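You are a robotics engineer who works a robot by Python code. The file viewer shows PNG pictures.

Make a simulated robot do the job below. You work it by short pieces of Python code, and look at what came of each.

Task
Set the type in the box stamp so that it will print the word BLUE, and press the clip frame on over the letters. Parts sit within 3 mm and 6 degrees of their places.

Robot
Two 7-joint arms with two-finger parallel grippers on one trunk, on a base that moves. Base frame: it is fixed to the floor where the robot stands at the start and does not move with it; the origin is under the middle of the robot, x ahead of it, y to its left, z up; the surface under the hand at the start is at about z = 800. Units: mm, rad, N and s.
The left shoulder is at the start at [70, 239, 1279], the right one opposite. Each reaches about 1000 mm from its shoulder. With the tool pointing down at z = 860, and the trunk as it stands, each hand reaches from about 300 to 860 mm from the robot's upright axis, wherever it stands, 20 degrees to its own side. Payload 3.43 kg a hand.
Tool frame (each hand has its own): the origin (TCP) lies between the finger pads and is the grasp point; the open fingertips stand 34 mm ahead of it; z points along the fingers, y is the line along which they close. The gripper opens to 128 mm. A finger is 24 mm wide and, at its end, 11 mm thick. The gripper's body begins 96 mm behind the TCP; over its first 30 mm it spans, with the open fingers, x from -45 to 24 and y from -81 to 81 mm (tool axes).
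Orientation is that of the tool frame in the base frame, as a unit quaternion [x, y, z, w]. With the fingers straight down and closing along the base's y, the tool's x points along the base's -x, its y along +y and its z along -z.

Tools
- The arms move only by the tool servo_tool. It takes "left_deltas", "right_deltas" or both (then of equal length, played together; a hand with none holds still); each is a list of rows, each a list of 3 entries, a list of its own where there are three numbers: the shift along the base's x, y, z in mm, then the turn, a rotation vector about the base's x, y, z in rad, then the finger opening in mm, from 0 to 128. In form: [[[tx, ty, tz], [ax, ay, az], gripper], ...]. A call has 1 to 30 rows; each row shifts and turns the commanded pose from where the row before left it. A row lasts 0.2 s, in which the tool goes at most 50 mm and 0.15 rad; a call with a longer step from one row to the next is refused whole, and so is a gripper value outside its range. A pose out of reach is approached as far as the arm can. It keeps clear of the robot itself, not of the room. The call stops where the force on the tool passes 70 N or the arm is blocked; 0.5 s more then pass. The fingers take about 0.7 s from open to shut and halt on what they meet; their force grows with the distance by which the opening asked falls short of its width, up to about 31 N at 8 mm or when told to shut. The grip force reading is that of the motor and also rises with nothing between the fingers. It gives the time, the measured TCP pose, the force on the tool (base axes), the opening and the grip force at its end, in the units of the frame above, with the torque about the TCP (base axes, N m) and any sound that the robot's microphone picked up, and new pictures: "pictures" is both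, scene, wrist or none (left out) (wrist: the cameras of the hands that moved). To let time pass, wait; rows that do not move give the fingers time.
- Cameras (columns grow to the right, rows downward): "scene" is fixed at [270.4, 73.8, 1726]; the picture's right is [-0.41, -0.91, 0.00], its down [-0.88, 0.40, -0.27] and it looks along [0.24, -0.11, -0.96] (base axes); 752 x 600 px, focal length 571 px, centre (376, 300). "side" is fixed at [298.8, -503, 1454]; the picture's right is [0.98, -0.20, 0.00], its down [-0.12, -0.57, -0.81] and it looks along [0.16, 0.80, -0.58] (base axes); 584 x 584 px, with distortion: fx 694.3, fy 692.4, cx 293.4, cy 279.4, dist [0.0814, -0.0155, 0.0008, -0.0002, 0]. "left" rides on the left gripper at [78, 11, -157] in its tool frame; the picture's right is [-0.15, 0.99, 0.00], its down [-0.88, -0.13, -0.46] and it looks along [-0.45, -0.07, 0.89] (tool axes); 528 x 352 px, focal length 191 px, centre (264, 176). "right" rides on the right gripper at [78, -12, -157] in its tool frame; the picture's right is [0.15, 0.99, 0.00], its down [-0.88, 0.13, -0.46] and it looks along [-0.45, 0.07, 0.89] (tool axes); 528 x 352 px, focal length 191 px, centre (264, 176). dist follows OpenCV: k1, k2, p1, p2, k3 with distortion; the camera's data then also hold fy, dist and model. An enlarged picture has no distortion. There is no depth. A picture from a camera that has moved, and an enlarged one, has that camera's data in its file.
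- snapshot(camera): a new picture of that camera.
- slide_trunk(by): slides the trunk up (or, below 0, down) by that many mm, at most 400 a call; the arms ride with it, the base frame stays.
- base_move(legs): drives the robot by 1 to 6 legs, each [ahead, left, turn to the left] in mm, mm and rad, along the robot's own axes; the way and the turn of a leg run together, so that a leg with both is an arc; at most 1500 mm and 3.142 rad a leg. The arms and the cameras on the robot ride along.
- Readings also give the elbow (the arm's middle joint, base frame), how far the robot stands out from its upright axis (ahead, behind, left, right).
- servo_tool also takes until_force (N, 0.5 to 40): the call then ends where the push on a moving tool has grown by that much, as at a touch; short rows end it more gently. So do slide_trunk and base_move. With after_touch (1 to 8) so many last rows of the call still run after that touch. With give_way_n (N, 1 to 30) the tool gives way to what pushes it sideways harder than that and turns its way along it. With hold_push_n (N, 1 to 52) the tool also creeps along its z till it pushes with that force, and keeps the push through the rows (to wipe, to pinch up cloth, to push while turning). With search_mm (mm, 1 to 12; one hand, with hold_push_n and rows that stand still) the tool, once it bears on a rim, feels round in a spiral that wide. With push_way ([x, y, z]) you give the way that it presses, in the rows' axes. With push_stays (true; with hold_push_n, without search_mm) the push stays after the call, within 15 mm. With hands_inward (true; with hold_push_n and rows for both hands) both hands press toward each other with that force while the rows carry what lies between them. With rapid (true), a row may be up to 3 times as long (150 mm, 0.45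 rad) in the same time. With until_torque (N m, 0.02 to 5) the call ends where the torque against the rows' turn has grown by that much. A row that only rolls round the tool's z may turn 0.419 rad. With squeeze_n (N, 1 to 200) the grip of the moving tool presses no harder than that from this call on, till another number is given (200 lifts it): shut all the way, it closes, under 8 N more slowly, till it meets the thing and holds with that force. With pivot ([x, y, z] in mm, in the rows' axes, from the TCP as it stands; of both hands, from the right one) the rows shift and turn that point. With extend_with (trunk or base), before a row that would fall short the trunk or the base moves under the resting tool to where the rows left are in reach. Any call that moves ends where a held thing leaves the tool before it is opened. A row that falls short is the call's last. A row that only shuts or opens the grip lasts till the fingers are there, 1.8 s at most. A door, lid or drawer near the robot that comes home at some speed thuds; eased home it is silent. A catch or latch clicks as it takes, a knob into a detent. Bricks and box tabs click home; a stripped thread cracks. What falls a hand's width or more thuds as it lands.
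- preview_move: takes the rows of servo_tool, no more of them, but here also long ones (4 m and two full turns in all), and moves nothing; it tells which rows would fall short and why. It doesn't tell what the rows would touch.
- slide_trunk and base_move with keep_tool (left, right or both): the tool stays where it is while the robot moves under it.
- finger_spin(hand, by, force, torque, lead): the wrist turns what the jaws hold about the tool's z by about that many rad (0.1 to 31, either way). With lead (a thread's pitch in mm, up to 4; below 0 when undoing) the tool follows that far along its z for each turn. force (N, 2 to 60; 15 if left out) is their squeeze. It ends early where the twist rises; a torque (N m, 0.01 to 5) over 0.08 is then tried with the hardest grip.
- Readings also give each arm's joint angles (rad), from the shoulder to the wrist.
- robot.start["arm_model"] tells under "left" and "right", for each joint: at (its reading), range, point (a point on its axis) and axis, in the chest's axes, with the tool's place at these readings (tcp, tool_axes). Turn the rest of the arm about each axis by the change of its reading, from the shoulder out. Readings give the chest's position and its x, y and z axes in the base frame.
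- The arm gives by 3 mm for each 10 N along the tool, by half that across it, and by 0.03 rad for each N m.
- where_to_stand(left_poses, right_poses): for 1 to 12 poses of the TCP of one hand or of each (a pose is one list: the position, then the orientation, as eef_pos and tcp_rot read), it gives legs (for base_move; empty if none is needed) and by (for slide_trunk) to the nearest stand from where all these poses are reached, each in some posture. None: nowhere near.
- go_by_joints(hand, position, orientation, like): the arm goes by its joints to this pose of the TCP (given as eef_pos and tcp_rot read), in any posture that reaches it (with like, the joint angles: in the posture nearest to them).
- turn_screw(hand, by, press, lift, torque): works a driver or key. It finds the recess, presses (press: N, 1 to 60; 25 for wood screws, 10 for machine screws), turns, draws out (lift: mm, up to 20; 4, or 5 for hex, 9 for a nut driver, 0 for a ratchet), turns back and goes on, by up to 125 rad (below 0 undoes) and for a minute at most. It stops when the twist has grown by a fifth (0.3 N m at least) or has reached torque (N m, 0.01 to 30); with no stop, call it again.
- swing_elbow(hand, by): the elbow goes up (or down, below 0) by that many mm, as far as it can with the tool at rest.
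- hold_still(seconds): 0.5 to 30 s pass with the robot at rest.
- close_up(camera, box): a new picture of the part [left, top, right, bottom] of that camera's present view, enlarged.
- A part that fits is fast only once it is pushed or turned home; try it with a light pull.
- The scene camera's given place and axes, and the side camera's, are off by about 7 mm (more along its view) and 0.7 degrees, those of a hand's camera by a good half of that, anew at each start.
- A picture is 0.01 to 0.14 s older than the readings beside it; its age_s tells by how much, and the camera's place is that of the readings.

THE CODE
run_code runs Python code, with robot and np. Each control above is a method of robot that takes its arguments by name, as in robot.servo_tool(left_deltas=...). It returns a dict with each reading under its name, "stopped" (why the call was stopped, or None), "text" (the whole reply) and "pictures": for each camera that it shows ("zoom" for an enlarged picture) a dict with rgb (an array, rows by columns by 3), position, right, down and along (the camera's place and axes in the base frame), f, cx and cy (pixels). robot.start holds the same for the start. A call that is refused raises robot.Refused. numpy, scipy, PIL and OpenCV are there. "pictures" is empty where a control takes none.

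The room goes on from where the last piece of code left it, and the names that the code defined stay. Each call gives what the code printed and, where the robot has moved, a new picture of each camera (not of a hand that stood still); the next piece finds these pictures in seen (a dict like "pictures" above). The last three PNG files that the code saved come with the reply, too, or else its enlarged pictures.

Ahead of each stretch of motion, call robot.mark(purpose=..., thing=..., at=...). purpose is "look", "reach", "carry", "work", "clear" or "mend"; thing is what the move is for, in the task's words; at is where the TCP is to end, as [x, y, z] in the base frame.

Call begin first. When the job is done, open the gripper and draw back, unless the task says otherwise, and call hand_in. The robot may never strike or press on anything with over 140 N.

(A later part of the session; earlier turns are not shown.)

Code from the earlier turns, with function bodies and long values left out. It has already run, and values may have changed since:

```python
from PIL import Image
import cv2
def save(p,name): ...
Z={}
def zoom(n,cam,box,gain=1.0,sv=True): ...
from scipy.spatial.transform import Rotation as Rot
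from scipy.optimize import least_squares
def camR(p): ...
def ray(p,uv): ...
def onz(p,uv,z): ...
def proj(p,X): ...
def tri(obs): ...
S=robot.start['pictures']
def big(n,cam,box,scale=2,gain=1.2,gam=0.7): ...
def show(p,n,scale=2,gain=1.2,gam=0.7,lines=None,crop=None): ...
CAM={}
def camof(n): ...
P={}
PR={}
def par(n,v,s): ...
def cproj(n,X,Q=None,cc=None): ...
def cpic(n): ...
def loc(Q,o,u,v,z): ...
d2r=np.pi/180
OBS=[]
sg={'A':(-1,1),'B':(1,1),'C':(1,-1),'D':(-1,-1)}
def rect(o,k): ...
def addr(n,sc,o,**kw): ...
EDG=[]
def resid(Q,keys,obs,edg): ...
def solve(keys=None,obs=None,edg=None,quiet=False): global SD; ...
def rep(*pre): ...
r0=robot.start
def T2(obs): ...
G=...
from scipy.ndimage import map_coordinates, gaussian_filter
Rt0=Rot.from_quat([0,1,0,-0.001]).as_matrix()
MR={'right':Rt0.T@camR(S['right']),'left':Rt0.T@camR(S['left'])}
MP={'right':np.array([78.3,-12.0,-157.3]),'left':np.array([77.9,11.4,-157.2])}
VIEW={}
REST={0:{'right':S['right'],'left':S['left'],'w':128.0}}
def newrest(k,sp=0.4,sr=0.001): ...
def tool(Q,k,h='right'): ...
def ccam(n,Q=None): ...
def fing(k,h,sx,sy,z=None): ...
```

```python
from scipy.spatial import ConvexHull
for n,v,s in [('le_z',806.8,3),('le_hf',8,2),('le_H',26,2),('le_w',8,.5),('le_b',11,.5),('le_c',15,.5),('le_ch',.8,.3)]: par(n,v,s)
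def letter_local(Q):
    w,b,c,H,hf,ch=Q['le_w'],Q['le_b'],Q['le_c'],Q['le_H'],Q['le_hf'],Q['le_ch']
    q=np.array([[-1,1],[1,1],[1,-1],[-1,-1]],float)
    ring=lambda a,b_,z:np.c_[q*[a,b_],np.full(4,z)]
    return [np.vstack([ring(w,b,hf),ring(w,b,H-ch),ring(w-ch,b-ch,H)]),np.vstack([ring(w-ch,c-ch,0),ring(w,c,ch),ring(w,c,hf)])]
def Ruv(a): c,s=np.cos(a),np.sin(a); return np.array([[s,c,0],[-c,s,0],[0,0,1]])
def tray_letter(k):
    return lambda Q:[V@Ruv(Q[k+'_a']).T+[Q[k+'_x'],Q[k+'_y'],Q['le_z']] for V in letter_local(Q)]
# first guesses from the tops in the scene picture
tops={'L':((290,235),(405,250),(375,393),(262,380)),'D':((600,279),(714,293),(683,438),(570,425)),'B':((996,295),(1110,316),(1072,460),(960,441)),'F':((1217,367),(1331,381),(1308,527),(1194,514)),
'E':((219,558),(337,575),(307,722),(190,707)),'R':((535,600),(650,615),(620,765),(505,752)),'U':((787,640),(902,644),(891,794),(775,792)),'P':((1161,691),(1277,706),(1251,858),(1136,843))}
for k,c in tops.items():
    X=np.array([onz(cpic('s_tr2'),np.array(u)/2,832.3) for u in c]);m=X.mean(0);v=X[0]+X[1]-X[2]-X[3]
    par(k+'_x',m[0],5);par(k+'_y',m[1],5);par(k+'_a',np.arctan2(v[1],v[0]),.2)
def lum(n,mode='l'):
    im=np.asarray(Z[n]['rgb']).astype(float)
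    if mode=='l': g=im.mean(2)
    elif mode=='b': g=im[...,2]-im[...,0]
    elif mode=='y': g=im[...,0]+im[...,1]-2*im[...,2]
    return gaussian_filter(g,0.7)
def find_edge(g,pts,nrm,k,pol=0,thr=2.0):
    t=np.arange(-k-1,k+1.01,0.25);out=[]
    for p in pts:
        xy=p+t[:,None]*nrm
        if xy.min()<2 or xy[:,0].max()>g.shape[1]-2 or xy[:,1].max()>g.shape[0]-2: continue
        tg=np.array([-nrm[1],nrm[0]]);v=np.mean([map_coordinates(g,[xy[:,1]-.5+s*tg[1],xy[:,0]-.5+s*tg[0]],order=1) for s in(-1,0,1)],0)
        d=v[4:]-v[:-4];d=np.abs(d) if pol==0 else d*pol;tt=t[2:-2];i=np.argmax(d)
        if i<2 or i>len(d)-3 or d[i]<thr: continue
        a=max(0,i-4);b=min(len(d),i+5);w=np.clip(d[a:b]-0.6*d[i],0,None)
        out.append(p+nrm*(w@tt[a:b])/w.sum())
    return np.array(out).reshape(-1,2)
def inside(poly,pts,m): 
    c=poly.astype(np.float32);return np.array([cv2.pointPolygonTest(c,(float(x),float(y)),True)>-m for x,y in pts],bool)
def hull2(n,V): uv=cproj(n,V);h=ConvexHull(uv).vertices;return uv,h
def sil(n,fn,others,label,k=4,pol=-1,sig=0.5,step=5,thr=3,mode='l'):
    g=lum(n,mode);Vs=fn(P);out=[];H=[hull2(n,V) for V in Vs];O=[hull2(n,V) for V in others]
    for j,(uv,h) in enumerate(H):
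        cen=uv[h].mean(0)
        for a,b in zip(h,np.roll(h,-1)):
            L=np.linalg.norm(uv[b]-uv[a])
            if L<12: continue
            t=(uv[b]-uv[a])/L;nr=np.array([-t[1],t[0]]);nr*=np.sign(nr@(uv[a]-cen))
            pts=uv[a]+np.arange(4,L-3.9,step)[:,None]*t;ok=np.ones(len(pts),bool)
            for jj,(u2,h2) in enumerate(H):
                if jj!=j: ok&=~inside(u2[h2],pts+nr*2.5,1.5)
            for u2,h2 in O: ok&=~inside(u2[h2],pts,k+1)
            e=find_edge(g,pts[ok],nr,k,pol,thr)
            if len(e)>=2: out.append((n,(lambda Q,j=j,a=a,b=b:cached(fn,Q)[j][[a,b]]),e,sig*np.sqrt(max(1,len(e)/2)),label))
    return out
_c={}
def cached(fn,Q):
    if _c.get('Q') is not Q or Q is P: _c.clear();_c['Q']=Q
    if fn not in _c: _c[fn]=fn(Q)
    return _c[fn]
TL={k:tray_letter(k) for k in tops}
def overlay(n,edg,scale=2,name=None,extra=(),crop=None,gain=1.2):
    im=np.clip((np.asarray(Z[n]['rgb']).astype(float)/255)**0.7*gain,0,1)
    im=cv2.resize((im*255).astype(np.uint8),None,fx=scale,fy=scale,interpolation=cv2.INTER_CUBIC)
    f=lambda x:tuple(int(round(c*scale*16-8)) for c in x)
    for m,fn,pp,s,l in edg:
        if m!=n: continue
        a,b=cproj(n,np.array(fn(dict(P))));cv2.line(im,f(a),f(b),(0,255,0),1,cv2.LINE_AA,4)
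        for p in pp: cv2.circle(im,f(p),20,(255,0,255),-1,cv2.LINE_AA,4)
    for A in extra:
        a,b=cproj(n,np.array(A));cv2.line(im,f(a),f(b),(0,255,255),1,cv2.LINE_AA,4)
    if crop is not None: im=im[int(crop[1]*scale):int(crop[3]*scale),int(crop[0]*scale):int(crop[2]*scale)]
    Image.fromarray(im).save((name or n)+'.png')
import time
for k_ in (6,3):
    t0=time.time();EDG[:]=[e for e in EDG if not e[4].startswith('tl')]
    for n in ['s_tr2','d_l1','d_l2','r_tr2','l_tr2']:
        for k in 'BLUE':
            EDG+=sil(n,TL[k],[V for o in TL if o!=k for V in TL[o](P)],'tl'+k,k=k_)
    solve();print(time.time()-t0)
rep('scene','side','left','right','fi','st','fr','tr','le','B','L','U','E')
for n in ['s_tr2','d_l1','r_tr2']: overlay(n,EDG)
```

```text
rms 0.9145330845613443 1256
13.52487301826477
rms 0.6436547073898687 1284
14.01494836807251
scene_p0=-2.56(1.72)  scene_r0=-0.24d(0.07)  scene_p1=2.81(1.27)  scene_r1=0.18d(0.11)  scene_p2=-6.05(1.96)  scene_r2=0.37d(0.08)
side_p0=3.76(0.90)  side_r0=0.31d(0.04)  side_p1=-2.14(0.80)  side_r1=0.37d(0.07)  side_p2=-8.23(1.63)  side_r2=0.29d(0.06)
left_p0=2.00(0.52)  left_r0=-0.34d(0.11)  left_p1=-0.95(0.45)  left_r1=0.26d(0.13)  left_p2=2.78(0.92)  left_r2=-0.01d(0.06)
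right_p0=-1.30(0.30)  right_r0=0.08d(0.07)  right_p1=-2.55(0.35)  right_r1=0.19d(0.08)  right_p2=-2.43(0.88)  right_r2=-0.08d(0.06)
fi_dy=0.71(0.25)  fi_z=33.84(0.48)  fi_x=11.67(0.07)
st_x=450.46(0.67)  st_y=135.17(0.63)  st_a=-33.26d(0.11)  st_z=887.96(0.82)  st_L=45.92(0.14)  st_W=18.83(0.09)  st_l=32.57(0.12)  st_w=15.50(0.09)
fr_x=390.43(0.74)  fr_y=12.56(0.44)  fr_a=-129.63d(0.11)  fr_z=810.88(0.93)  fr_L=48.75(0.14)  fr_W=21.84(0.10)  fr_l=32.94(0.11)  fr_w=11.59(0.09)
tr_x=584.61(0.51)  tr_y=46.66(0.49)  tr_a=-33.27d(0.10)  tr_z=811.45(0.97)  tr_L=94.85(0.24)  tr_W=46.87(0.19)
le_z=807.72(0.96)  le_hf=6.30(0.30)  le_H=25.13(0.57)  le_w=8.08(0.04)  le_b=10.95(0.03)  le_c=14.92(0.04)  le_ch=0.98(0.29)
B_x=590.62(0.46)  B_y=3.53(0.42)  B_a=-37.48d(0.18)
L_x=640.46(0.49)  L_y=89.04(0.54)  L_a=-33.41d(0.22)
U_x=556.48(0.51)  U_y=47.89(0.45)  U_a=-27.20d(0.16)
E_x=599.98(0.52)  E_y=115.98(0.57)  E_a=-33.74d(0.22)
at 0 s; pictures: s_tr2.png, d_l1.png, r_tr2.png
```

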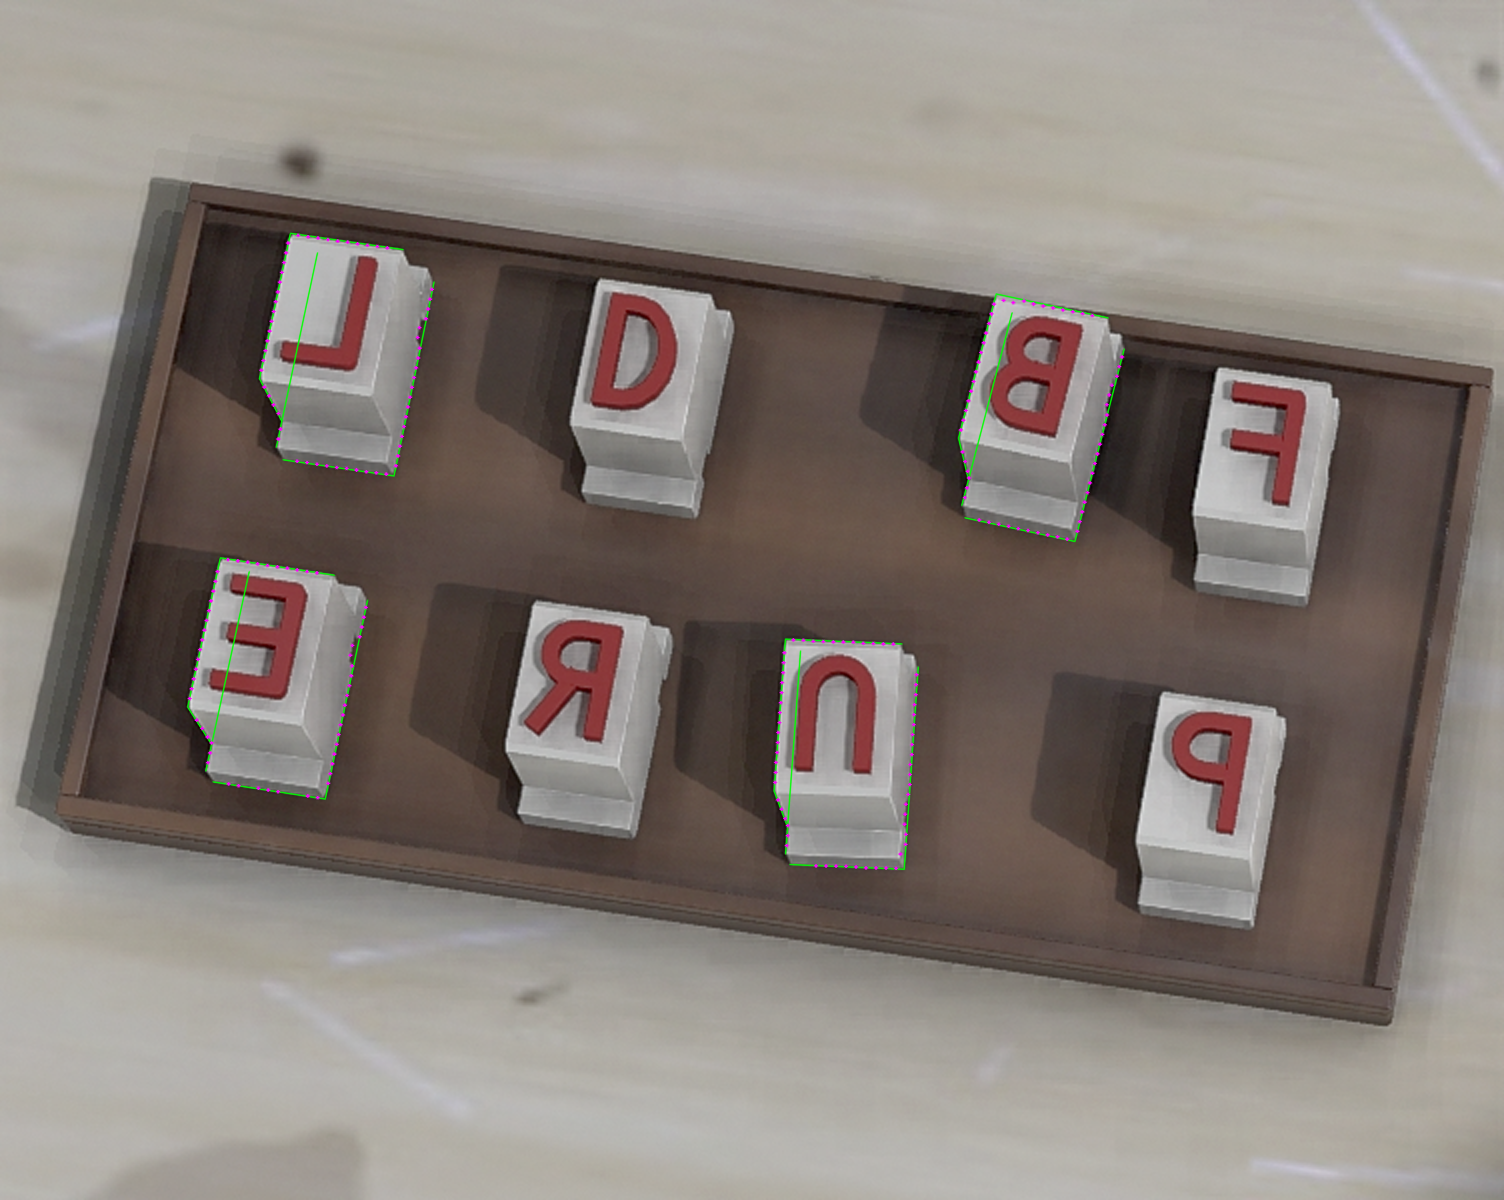

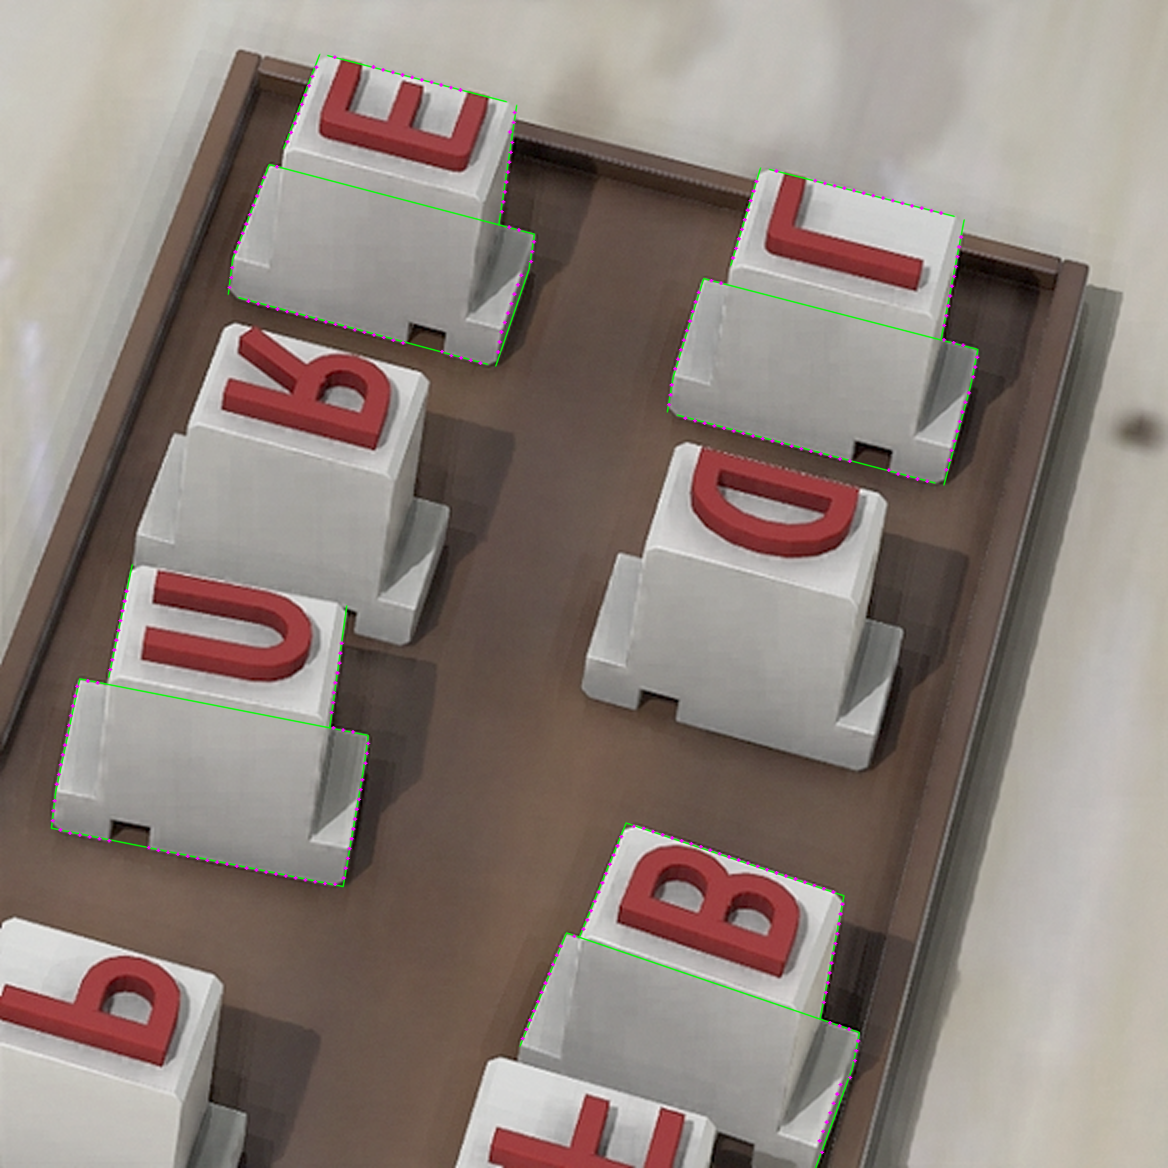

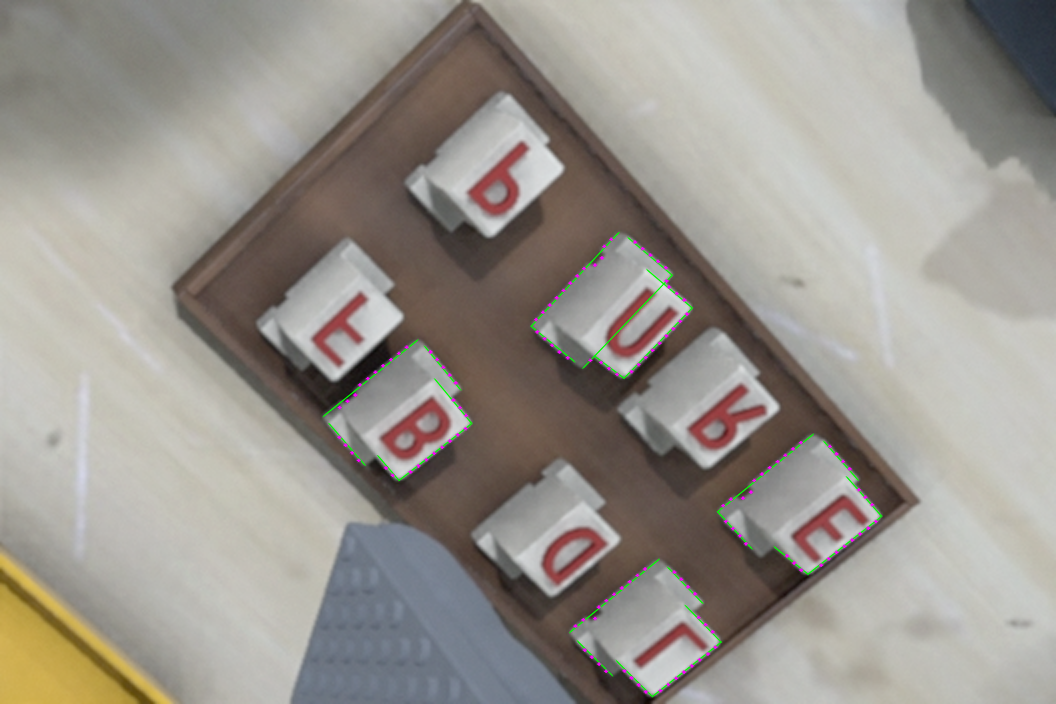

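```python
from scipy.interpolate import PchipInterpolator, CubicSpline
def Rdown(az): # tool x at azimuth az, fingers straight down
    x=np.array([np.cos(az),np.sin(az),0]);z=np.array([0,0,-1.]);return np.c_[x,np.cross(z,x),z]
def uv_(a): return np.array([np.sin(a),-np.cos(a),0]),np.array([np.cos(a),np.sin(a),0])
NOW={'r':robot.start,'k':0}
def cur():
    return tool(P,NOW['k'])
def az_of(R): return np.arctan2(R[1,0],R[0,0])%(2*np.pi)
def path_rows(way,R1,w0,w1,turn=None,vmax=36,rmax=0.125,rspan=(0,0.85),wspan=(0,0.7),nmin=3,p0=None,R0=None):
    if p0 is None: p0,R0=cur()
    W=np.array([p0]+[np.array(w,float) for w in way]);s=np.r_[0,np.cumsum(np.linalg.norm(np.diff(W,axis=0),axis=1)+1e-6)]
    f=PchipInterpolator(s,W) if len(W)>2 else (lambda t:W[0]+np.outer(np.asarray(t)/s[-1],W[1]-W[0]))
    if turn is None: turn=(az_of(R1)-az_of(R0)+np.pi)%(2*np.pi)-np.pi
    rest=Rot.from_matrix(R1@(Rot.from_rotvec([0,0,turn]).as_matrix()@R0).T).as_rotvec()
    for n in range(nmin,61):
        t=np.linspace(0,1,n+1);e=0.25*t+0.75*(t*t*(3-2*t))
        X=f(e*s[-1]);a=np.clip((t-rspan[0])/(rspan[1]-rspan[0]),0,1);a=0.55*a+0.45*a*a*(3-2*a)
        Rs=[Rot.from_rotvec(rest*b)*Rot.from_rotvec([0,0,turn*b]) for b in a]
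        dr=np.array([(Rs[i+1]*Rs[i].inv()).as_rotvec() for i in range(n)]);dx=np.diff(X,axis=0)
        if np.linalg.norm(dx,axis=1).max()<=vmax and np.linalg.norm(dr,axis=1).max()<=rmax: break
    g=w0+(w1-w0)*np.clip((t[1:]-wspan[0])/(wspan[1]-wspan[0]),0,1)
    return [[dx[i].tolist(),dr[i].tolist(),float(g[i])] for i in range(n)]
OFF=5.0;GZ=10.0
def grasp_pose(k,flip=False):
    a=P[k+'_a']+(np.pi if flip else 0);u,v=uv_(a)
    return np.array([P[k+'_x'],P[k+'_y'],P['le_z']+GZ+34])+OFF*u,Rdown(a-np.pi/2)
g,Rg=grasp_pose('E');print(g,az_of(Rg)/d2r)
rows=path_rows([[550,-60,975],[575,50,905],g+[0,0,30]],Rg,128,36)
print(len(rows));print(robot.preview_move(right_deltas=rows)['text'])
u,v=uv_(P['st_a'])
def seq(poses):
    p,R=cur();az=az_of(R);out=[]
    for q,a in poses: out.append([(np.array(q)-p).tolist(),[0,0,a*d2r-az],36]);p=np.array(q,float);az=a*d2r
    return out
print(robot.preview_move(right_deltas=seq([([560,0,920],236),(g,236),([560,120,900],236),([465,155,960],236.7),([465,155,925],236.7),([465,155,960],236.7),([558,52,900],63),([558,52,851],63),([455,140,960],236.7),([637,85,851],236.6)]))['text'])
print(robot.preview_move(right_deltas=seq([([560,0,920],236),([588,0,851],232.5),([434,110,925],236.7),([390,12,835],140.4),([450,135,950],236.7)]))['text'])
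```

```text
[597.21 111.82 851.72] 236.25526424627625
15
every row is in reach
every row is in reach
every row is in reach
at 0 s; pictures: scene, side
```

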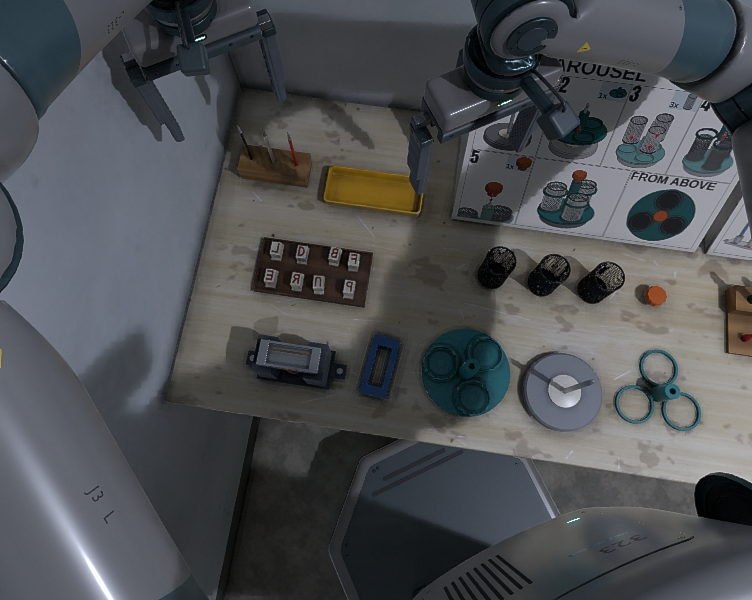

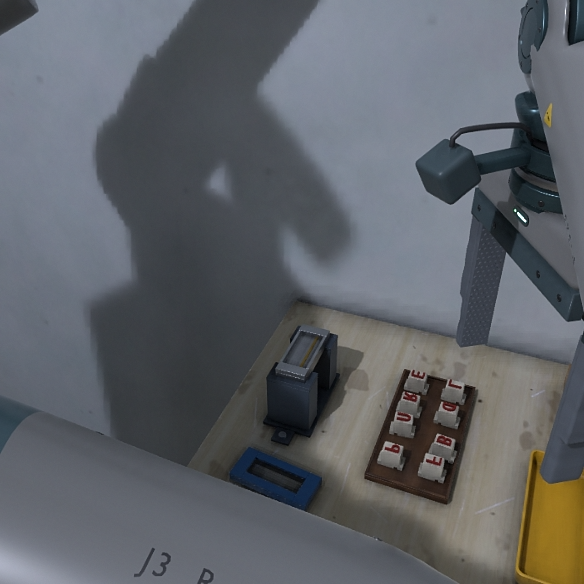

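```python
def after(r,verbose=True):
    k=NOW['k']+1;NOW['k']=k;NOW['r']=r
    p=r['pictures'].get('right') or robot.snapshot(camera='right')['pictures']['right']
    REST[k]={'right':p,'w':r['right_width'],'r':r};newrest(k)
    o,R=cur()
    if verbose:
        print('rest',k,'stopped',r['stopped'],'t',r['time'],'tcp',r['right_eef_pos'],'cam-tcp',o,'az %.2f'%(az_of(R)/d2r),'tilt',R[:2,2]/d2r)
        print(' F',r['right_force'],'M',r['right_moment'],'w',r['right_width'],'g',r['right_gripper_force'],'elbow',r['right_elbow'],'q',r['right_joint angles'])
        ex=[l for l in r['text'].split('\n') if not l.startswith(('left_','right_','time','trunk','robot x','stands','chest'))]
        if ex: print(' ',ex)
    return r
def mv(rows,**kw): return after(robot.servo_tool(right_deltas=rows,pictures='wrist',**kw))
robot.mark(purpose='reach',thing='letter E',at=g.tolist())
CMD={'p':g+[0,0,30],'R':Rg}
r=mv(rows);print(CMD['p'],r['text'])
```

```text
rest 1 stopped None t 4.2 tcp [596.5, 111.4, 883.2] cam-tcp [595.51 111.74 881.83] az 236.14 tilt [-0.17 -0.06]
 F [-0.1, 0.0, 0.3] M [0.04, -0.02, -0.02] w 36.0 g 0.1 elbow [478.2, -206.4, 1152.7] q [1.267, 0.0, -1.557, 1.318, -1.871, 1.508, -2.796]
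  ["right joints allow a turn about the tool's z of: [6.283, -0.175]"]
[597.21 111.82 881.72] time: 4.2
left_eef_pos: [731.3, 70.9, 1114.5]
left_tcp_rot: [0.0, 1.0, 0.0, -0.001]
left_force: [-0.9, -0.1, 0.1]
left_moment: [0.0, 0.01, 0.02]
left_width: 128.3
left_gripper_force: 0.0
left_joint angles: [2.023, 0.119, -2.306, 1.143, -0.843, 1.229, -2.421]
left_elbow: [467.7, 266.5, 1447.9]
right_eef_pos: [596.5, 111.4, 883.2]
right_tcp_rot: [-0.471, 0.882, 0.001, -0.001]
right_force: [-0.1, 0.0, 0.3]
right_moment: [0.04, -0.02, -0.02]
right_width: 36.0
right_gripper_force: 0.1
right_joint angles: [1.267, 0.0, -1.557, 1.318, -1.871, 1.508, -2.796]
right_elbow: [478.2, -206.4, 1152.7]
right joints allow a turn about the tool's z of: [6.283, -0.175]
trunk travel left (down, up): [-759.0, 181.0]
robot x, y, heading: [1.2, -0.6, -0.002]
stands out: [788.0, 299.0, 354.0, 299.0]
chest position: [6.4, 0.4, 1279.8]
chest axes: [[1.0, 0.0, -0.005], [0.0, 1.0, -0.0005], [0.005, 0.0005, 1.0]]
at 4 s; pictures: scene, right, side
```

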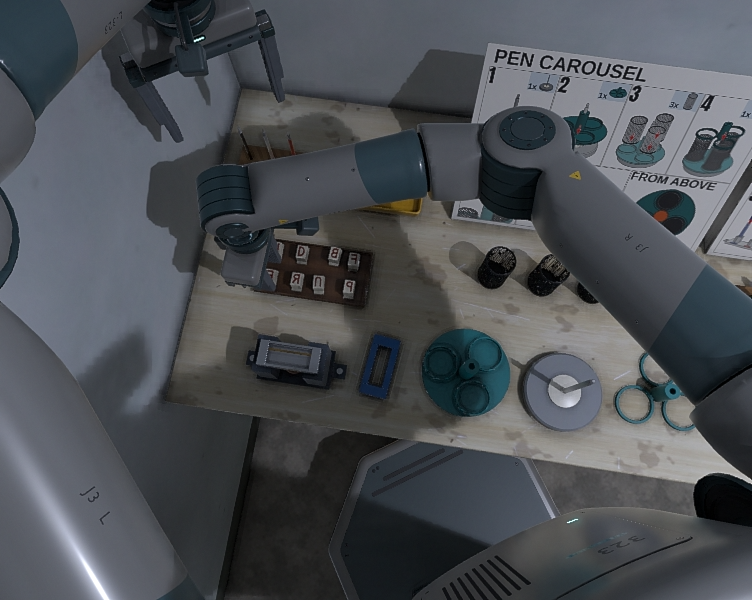

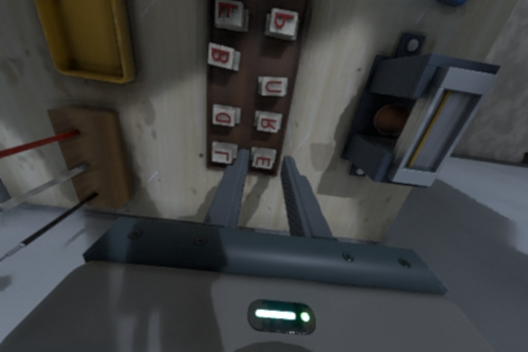

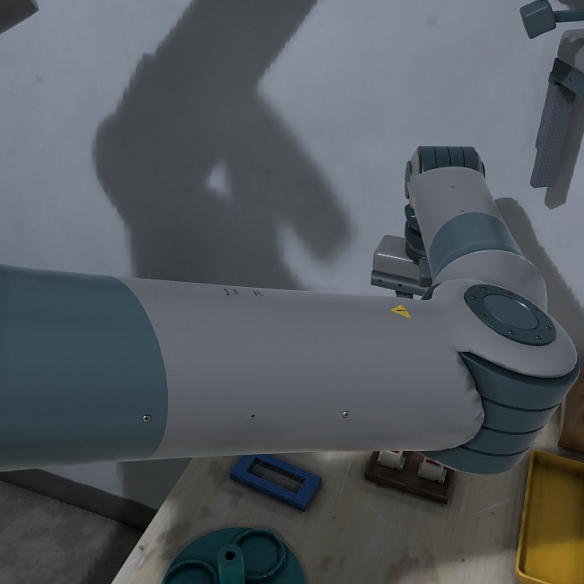

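```python
def hz(n,c,w=88,**kw):
    # enlarged hand picture centred on pixel c (or a 3D point)
    if len(c)==3:
        Z['r_tmp']=REST[NOW['k']]['right'];VIEW['r_tmp']=NOW['k'];c=cproj('r_tmp',np.array(c))[0]
    h=w*2/3;x=np.clip(c[0]-w/2,0,528-w);y=np.clip(c[1]-h/2,0,352-h)
    zoom(n,'right',[x,y,x+w,y+h],sv=False);VIEW[n]=NOW['k'];return n
for k in (0,1):
    for i in range(3): PR[f'v{k}_p{i}']=(0,0.8);PR[f'v{k}_r{i}']=(0,0.0015)
hz('r1_E',(252,162));hz('r1_U',(250,105),110);hz('r1_B',(255,40),120);hz('r1_st',(446,125),200)
hz('r1_st1',(460,90));hz('r1_st2',(425,162))
print(REST[1]['right']['position'],Z['r1_E']['position'])
def stamp_edges(Q,z=None):
    E=[]
    for ks in ('ABCD','abcd'):
        for i in range(4): E.append((rect('st',ks[i])(Q),rect('st',ks[(i+1)%4])(Q)))
    return E
def wire(Vs):
    E=[]
    for V in Vs:
        for r_ in range(len(V)//4):
            for i in range(4):
                E.append((V[4*r_+i],V[4*r_+(i+1)%4]))
                if r_: E.append((V[4*r_+i],V[4*r_-4+i]))
    return E
fe=lambda k:[(fing(k,'right',sx,sy)(P),fing(k,'right',sx,sy,0)(P)) for sx in(1,-1) for sy in (1,-1)]+[(fing(k,'right',1,sy)(P),fing(k,'right',-1,sy)(P)) for sy in (1,-1)]
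overlay('r1_E',[],2.5,extra=wire(TL['E'](P))+wire(TL['L'](P))+fe(1),gain=1.4)
overlay('r1_st',[],2.5,extra=stamp_edges(P),gain=1.4)
overlay('r1_U',[],2.5,extra=wire(TL['U'](P)),gain=1.4)
```

```text
[ 562.3   40.2 1039.3] [ 562.3   40.2 1039.3]
at 4 s; pictures: r1_E.png, r1_st.png, r1_U.png
```

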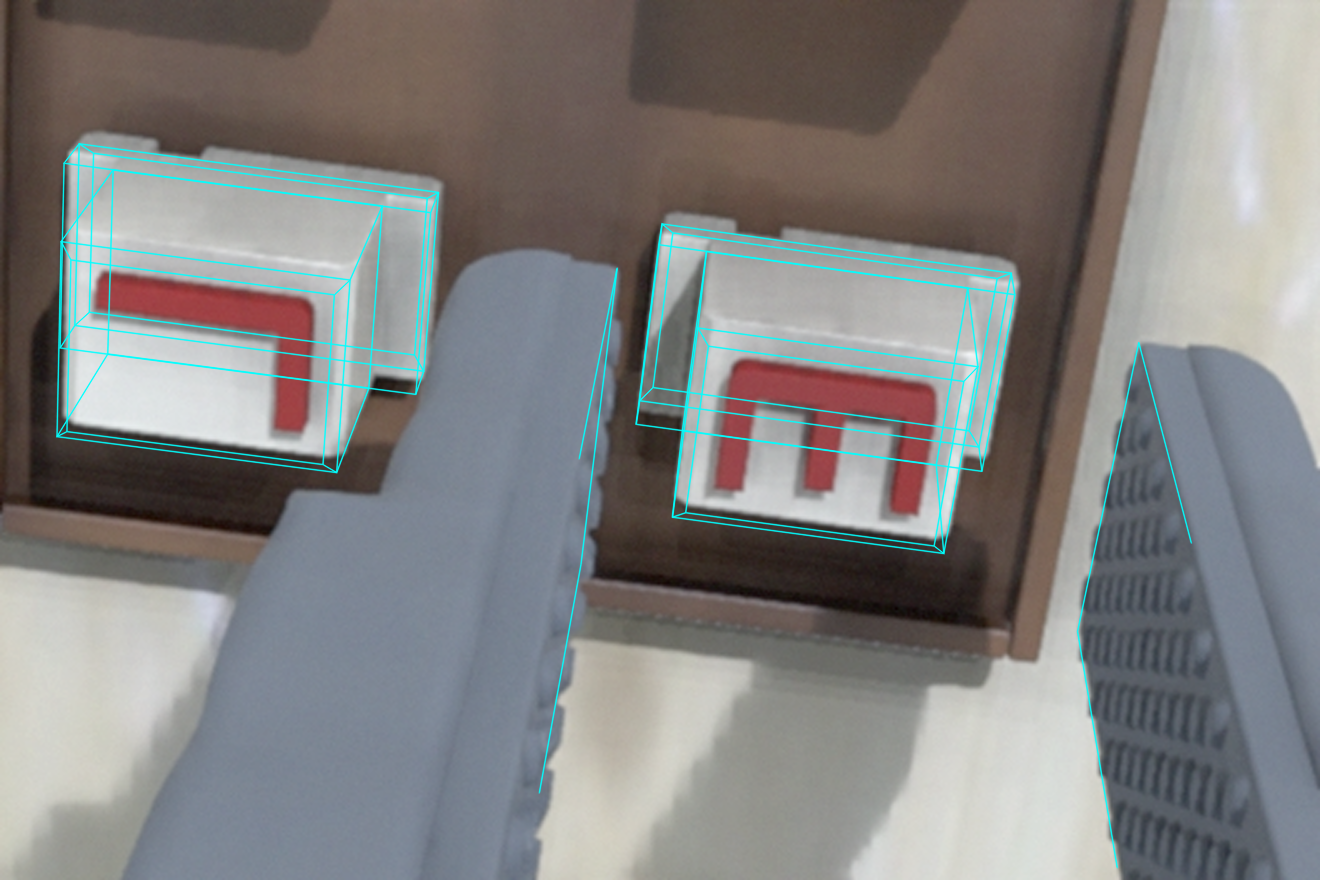

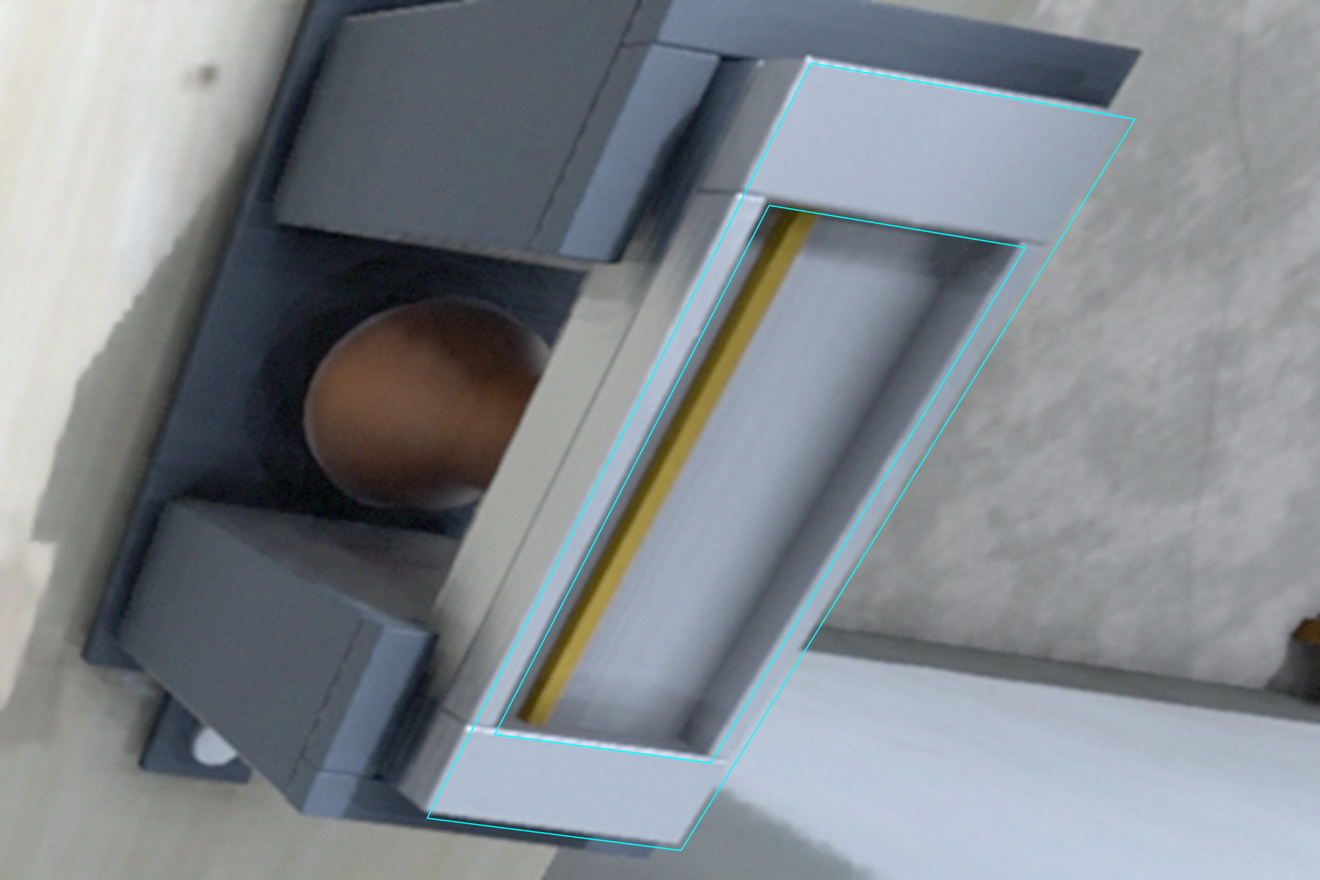

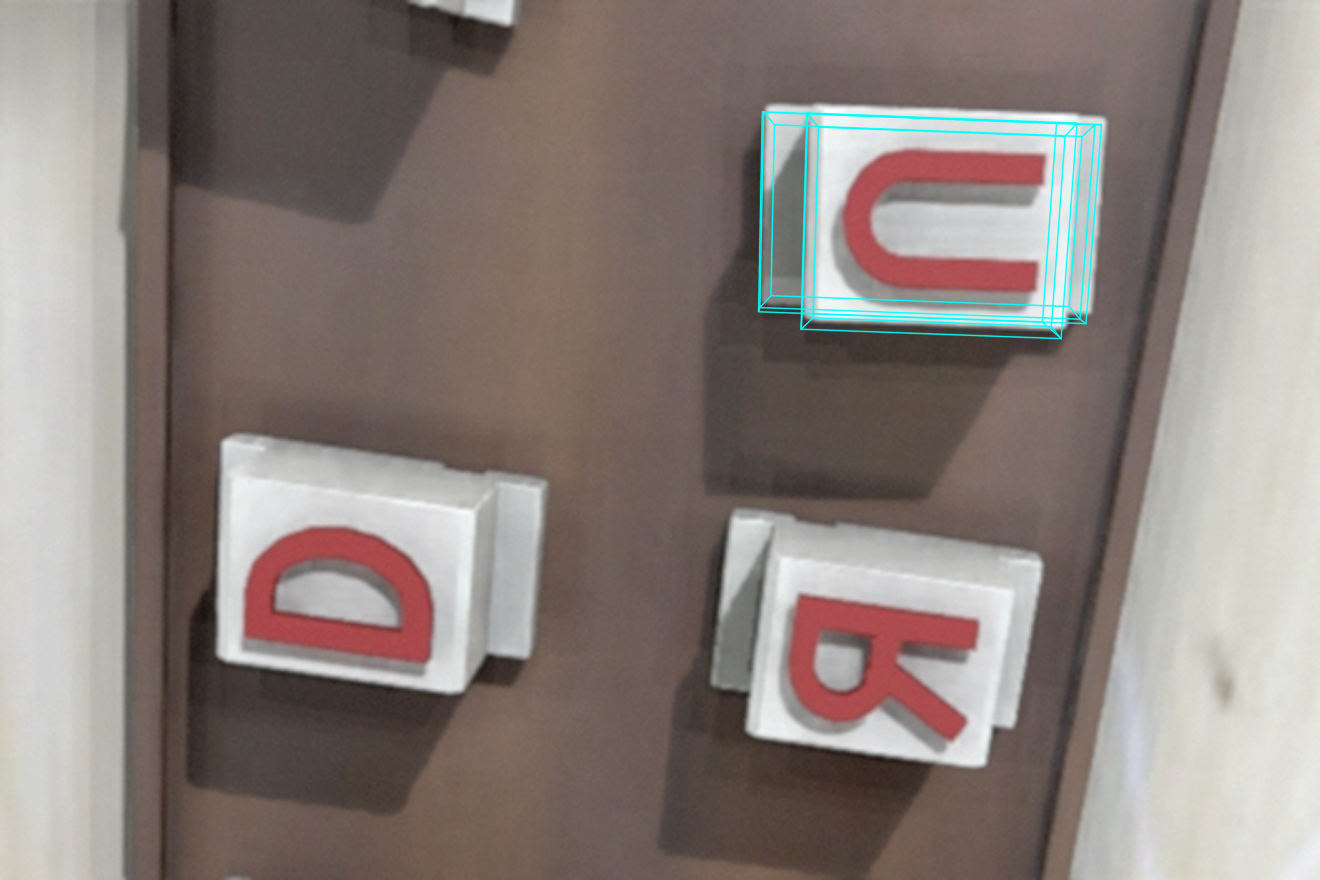

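```python
def finger_solids(k):
    o,R=tool(P,k);w=REST[k]['w']/2;out=[]
    for sy in(1,-1):
        out.append(np.array([o+R@np.array([sx*12.3,sy*(w+y),z]) for sx in(1,-1) for y,z in[(-.3,34.3),(12,34.3),(-.3,-8),(12,-8)]]))
        out.append(np.array([o+R@np.array([sx*12.3,sy*(w+y),z]) for sx in(1,-1) for y,z in[(-.3,-4),(18,-4),(-.3,-96),(19,-96)]]))
    out.append(np.array([o+R@np.array([x,y,z]) for x in(25,-45) for y in(-81,81) for z in(-96,-110)]))
    return out
def line_obs(n,fn,label,others=(),k=3,sig=0.5,step=6,pol=0,mode='l',thr=3,margin=5,minpts=3):
    a,b=cproj(n,np.array(fn(P)));L=np.linalg.norm(b-a);t=(b-a)/L;nr=np.array([-t[1],t[0]])
    pts=a+np.arange(margin,L-margin,step)[:,None]*t
    ok=np.ones(len(pts),bool)
    for V in others:
        u2,h2=hull2(n,V);ok&=~inside(u2[h2],pts,k+2)
    e=find_edge(lum(n,mode),pts[ok],nr,k,pol,thr)
    if len(e)<minpts: return []
    s=(e-a)@t;d=(e-a)@nr;keep=np.abs(d-np.median(d))<2.5
    if keep.sum()<minpts: return []
    for _ in range(3):
        c=np.polyfit(s[keep],d[keep],1);res=d-np.polyval(c,s);keep=np.abs(res)<max(0.35,2.2*np.median(np.abs(res)))
    e=e[keep]
    return [(n,fn,e,sig*np.sqrt(max(1,len(e)/2)),label)] if len(e)>=minpts else []
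def rect_edge(o,e): 
    f,g_=rect(o,e[0]),rect(o,e[1]);return lambda Q:(f(Q),g_(Q))
for n,v,s in [('rb_v',7.5,3),('rb_w',1.5,.5),('rb_z',-4.5,3)]: par(n,v,s)
def rib_edge(s): return lambda Q:(loc(Q,'st',-Q['st_l'],Q['rb_v']+s*Q['rb_w'],Q['st_z']+Q['rb_z']),loc(Q,'st',Q['st_l'],Q['rb_v']+s*Q['rb_w'],Q['st_z']+Q['rb_z']))
addr('r1_st',2.5,'st',A=(426,811),B=(810,57),C=(1138,114),D=(681,846),a=(495,728),b=(769,200),c=(1029,241),d=(709,756))
for sx,sy,uv in [(1,-1,(617,267)),(1,1,(1140,343)),(-1,1,(1080,634))]: OBS.append(('r1_E',fing(1,'right',sx,sy),np.array(uv)/2.5,1.0,'fing'))
KEYS=lambda *pre:[k for k in P if any(k.startswith(p+'_') for p in pre)]
for it,k_ in enumerate((8,3)):
    EDG[:]=[e for e in EDG if not e[0].startswith('r1_')]
    for n,ks in [('r1_E','EL'),('r1_U','U'),('r1_B','B')]:
        for k in ks: EDG+=sil(n,TL[k],[V for o in TL if o!=k for V in TL[o](P)]+finger_solids(1),'tl'+k,k=k_,step=7)
    solve(KEYS('v1'),[o for o in OBS if o[0].startswith('r1')],[e for e in EDG if e[0].startswith('r1')])
for n in ['s_st2','d_st2','r_st2','r1_st']:
    for e in ['AB','BC','CD','DA','ab','bc','cd','da']: EDG+=line_obs(n,rect_edge('st',e),'st'+e,sig=0.7,step=10)
solve();rep('right','v0','v1','fi','st','le','B','L','U','E')
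print(cur()[0],grasp_pose('E')[0])
for n in ['s_st2','d_st2','r1_st']: overlay(n,EDG,extra=[rib_edge(1)(P),rib_edge(-1)(P)])
```

```text
rms 0.9265657358508461 295
rms 0.5594015295554781 295
rms 0.5415657044326463 2190
right_p0=-1.29(0.27)  right_r0=0.04d(0.07)  right_p1=-2.68(0.34)  right_r1=0.18d(0.07)  right_p2=-2.72(0.60)  right_r2=-0.10d(0.05)
v0_p0=-0.54(0.56)  v0_r0=0.08d(0.07)  v0_p1=-0.04(0.55)  v0_r1=0.04d(0.06)  v0_p2=-0.01(0.44)  v0_r2=-0.04d(0.06)
v1_p0=0.30(0.50)  v1_r0=0.08d(0.07)  v1_p1=0.65(0.45)  v1_r1=-0.02d(0.06)  v1_p2=0.70(0.58)  v1_r2=0.02d(0.06)
fi_dy=0.80(0.12)  fi_z=33.83(0.48)  fi_x=11.70(0.05)
st_x=450.06(0.61)  st_y=135.35(0.47)  st_a=-33.31d(0.09)  st_z=887.71(0.78)  st_L=46.05(0.09)  st_W=18.95(0.05)  st_l=32.74(0.07)  st_w=15.50(0.05)
le_z=807.32(0.91)  le_hf=6.34(0.30)  le_H=25.20(0.57)  le_w=8.09(0.02)  le_b=10.96(0.03)  le_c=14.94(0.03)  le_ch=1.00(0.29)
B_x=590.41(0.48)  B_y=3.57(0.43)  B_a=-37.53d(0.14)
L_x=640.33(0.48)  L_y=89.18(0.46)  L_a=-33.37d(0.18)
U_x=556.23(0.50)  U_y=48.02(0.42)  U_a=-27.15d(0.14)
E_x=599.80(0.50)  E_y=116.16(0.47)  E_a=-33.80d(0.17)
[595.81 112.39 882.54] [597.02 112.   851.32]
at 4 s; pictures: s_st2.png, d_st2.png, r1_st.png
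```

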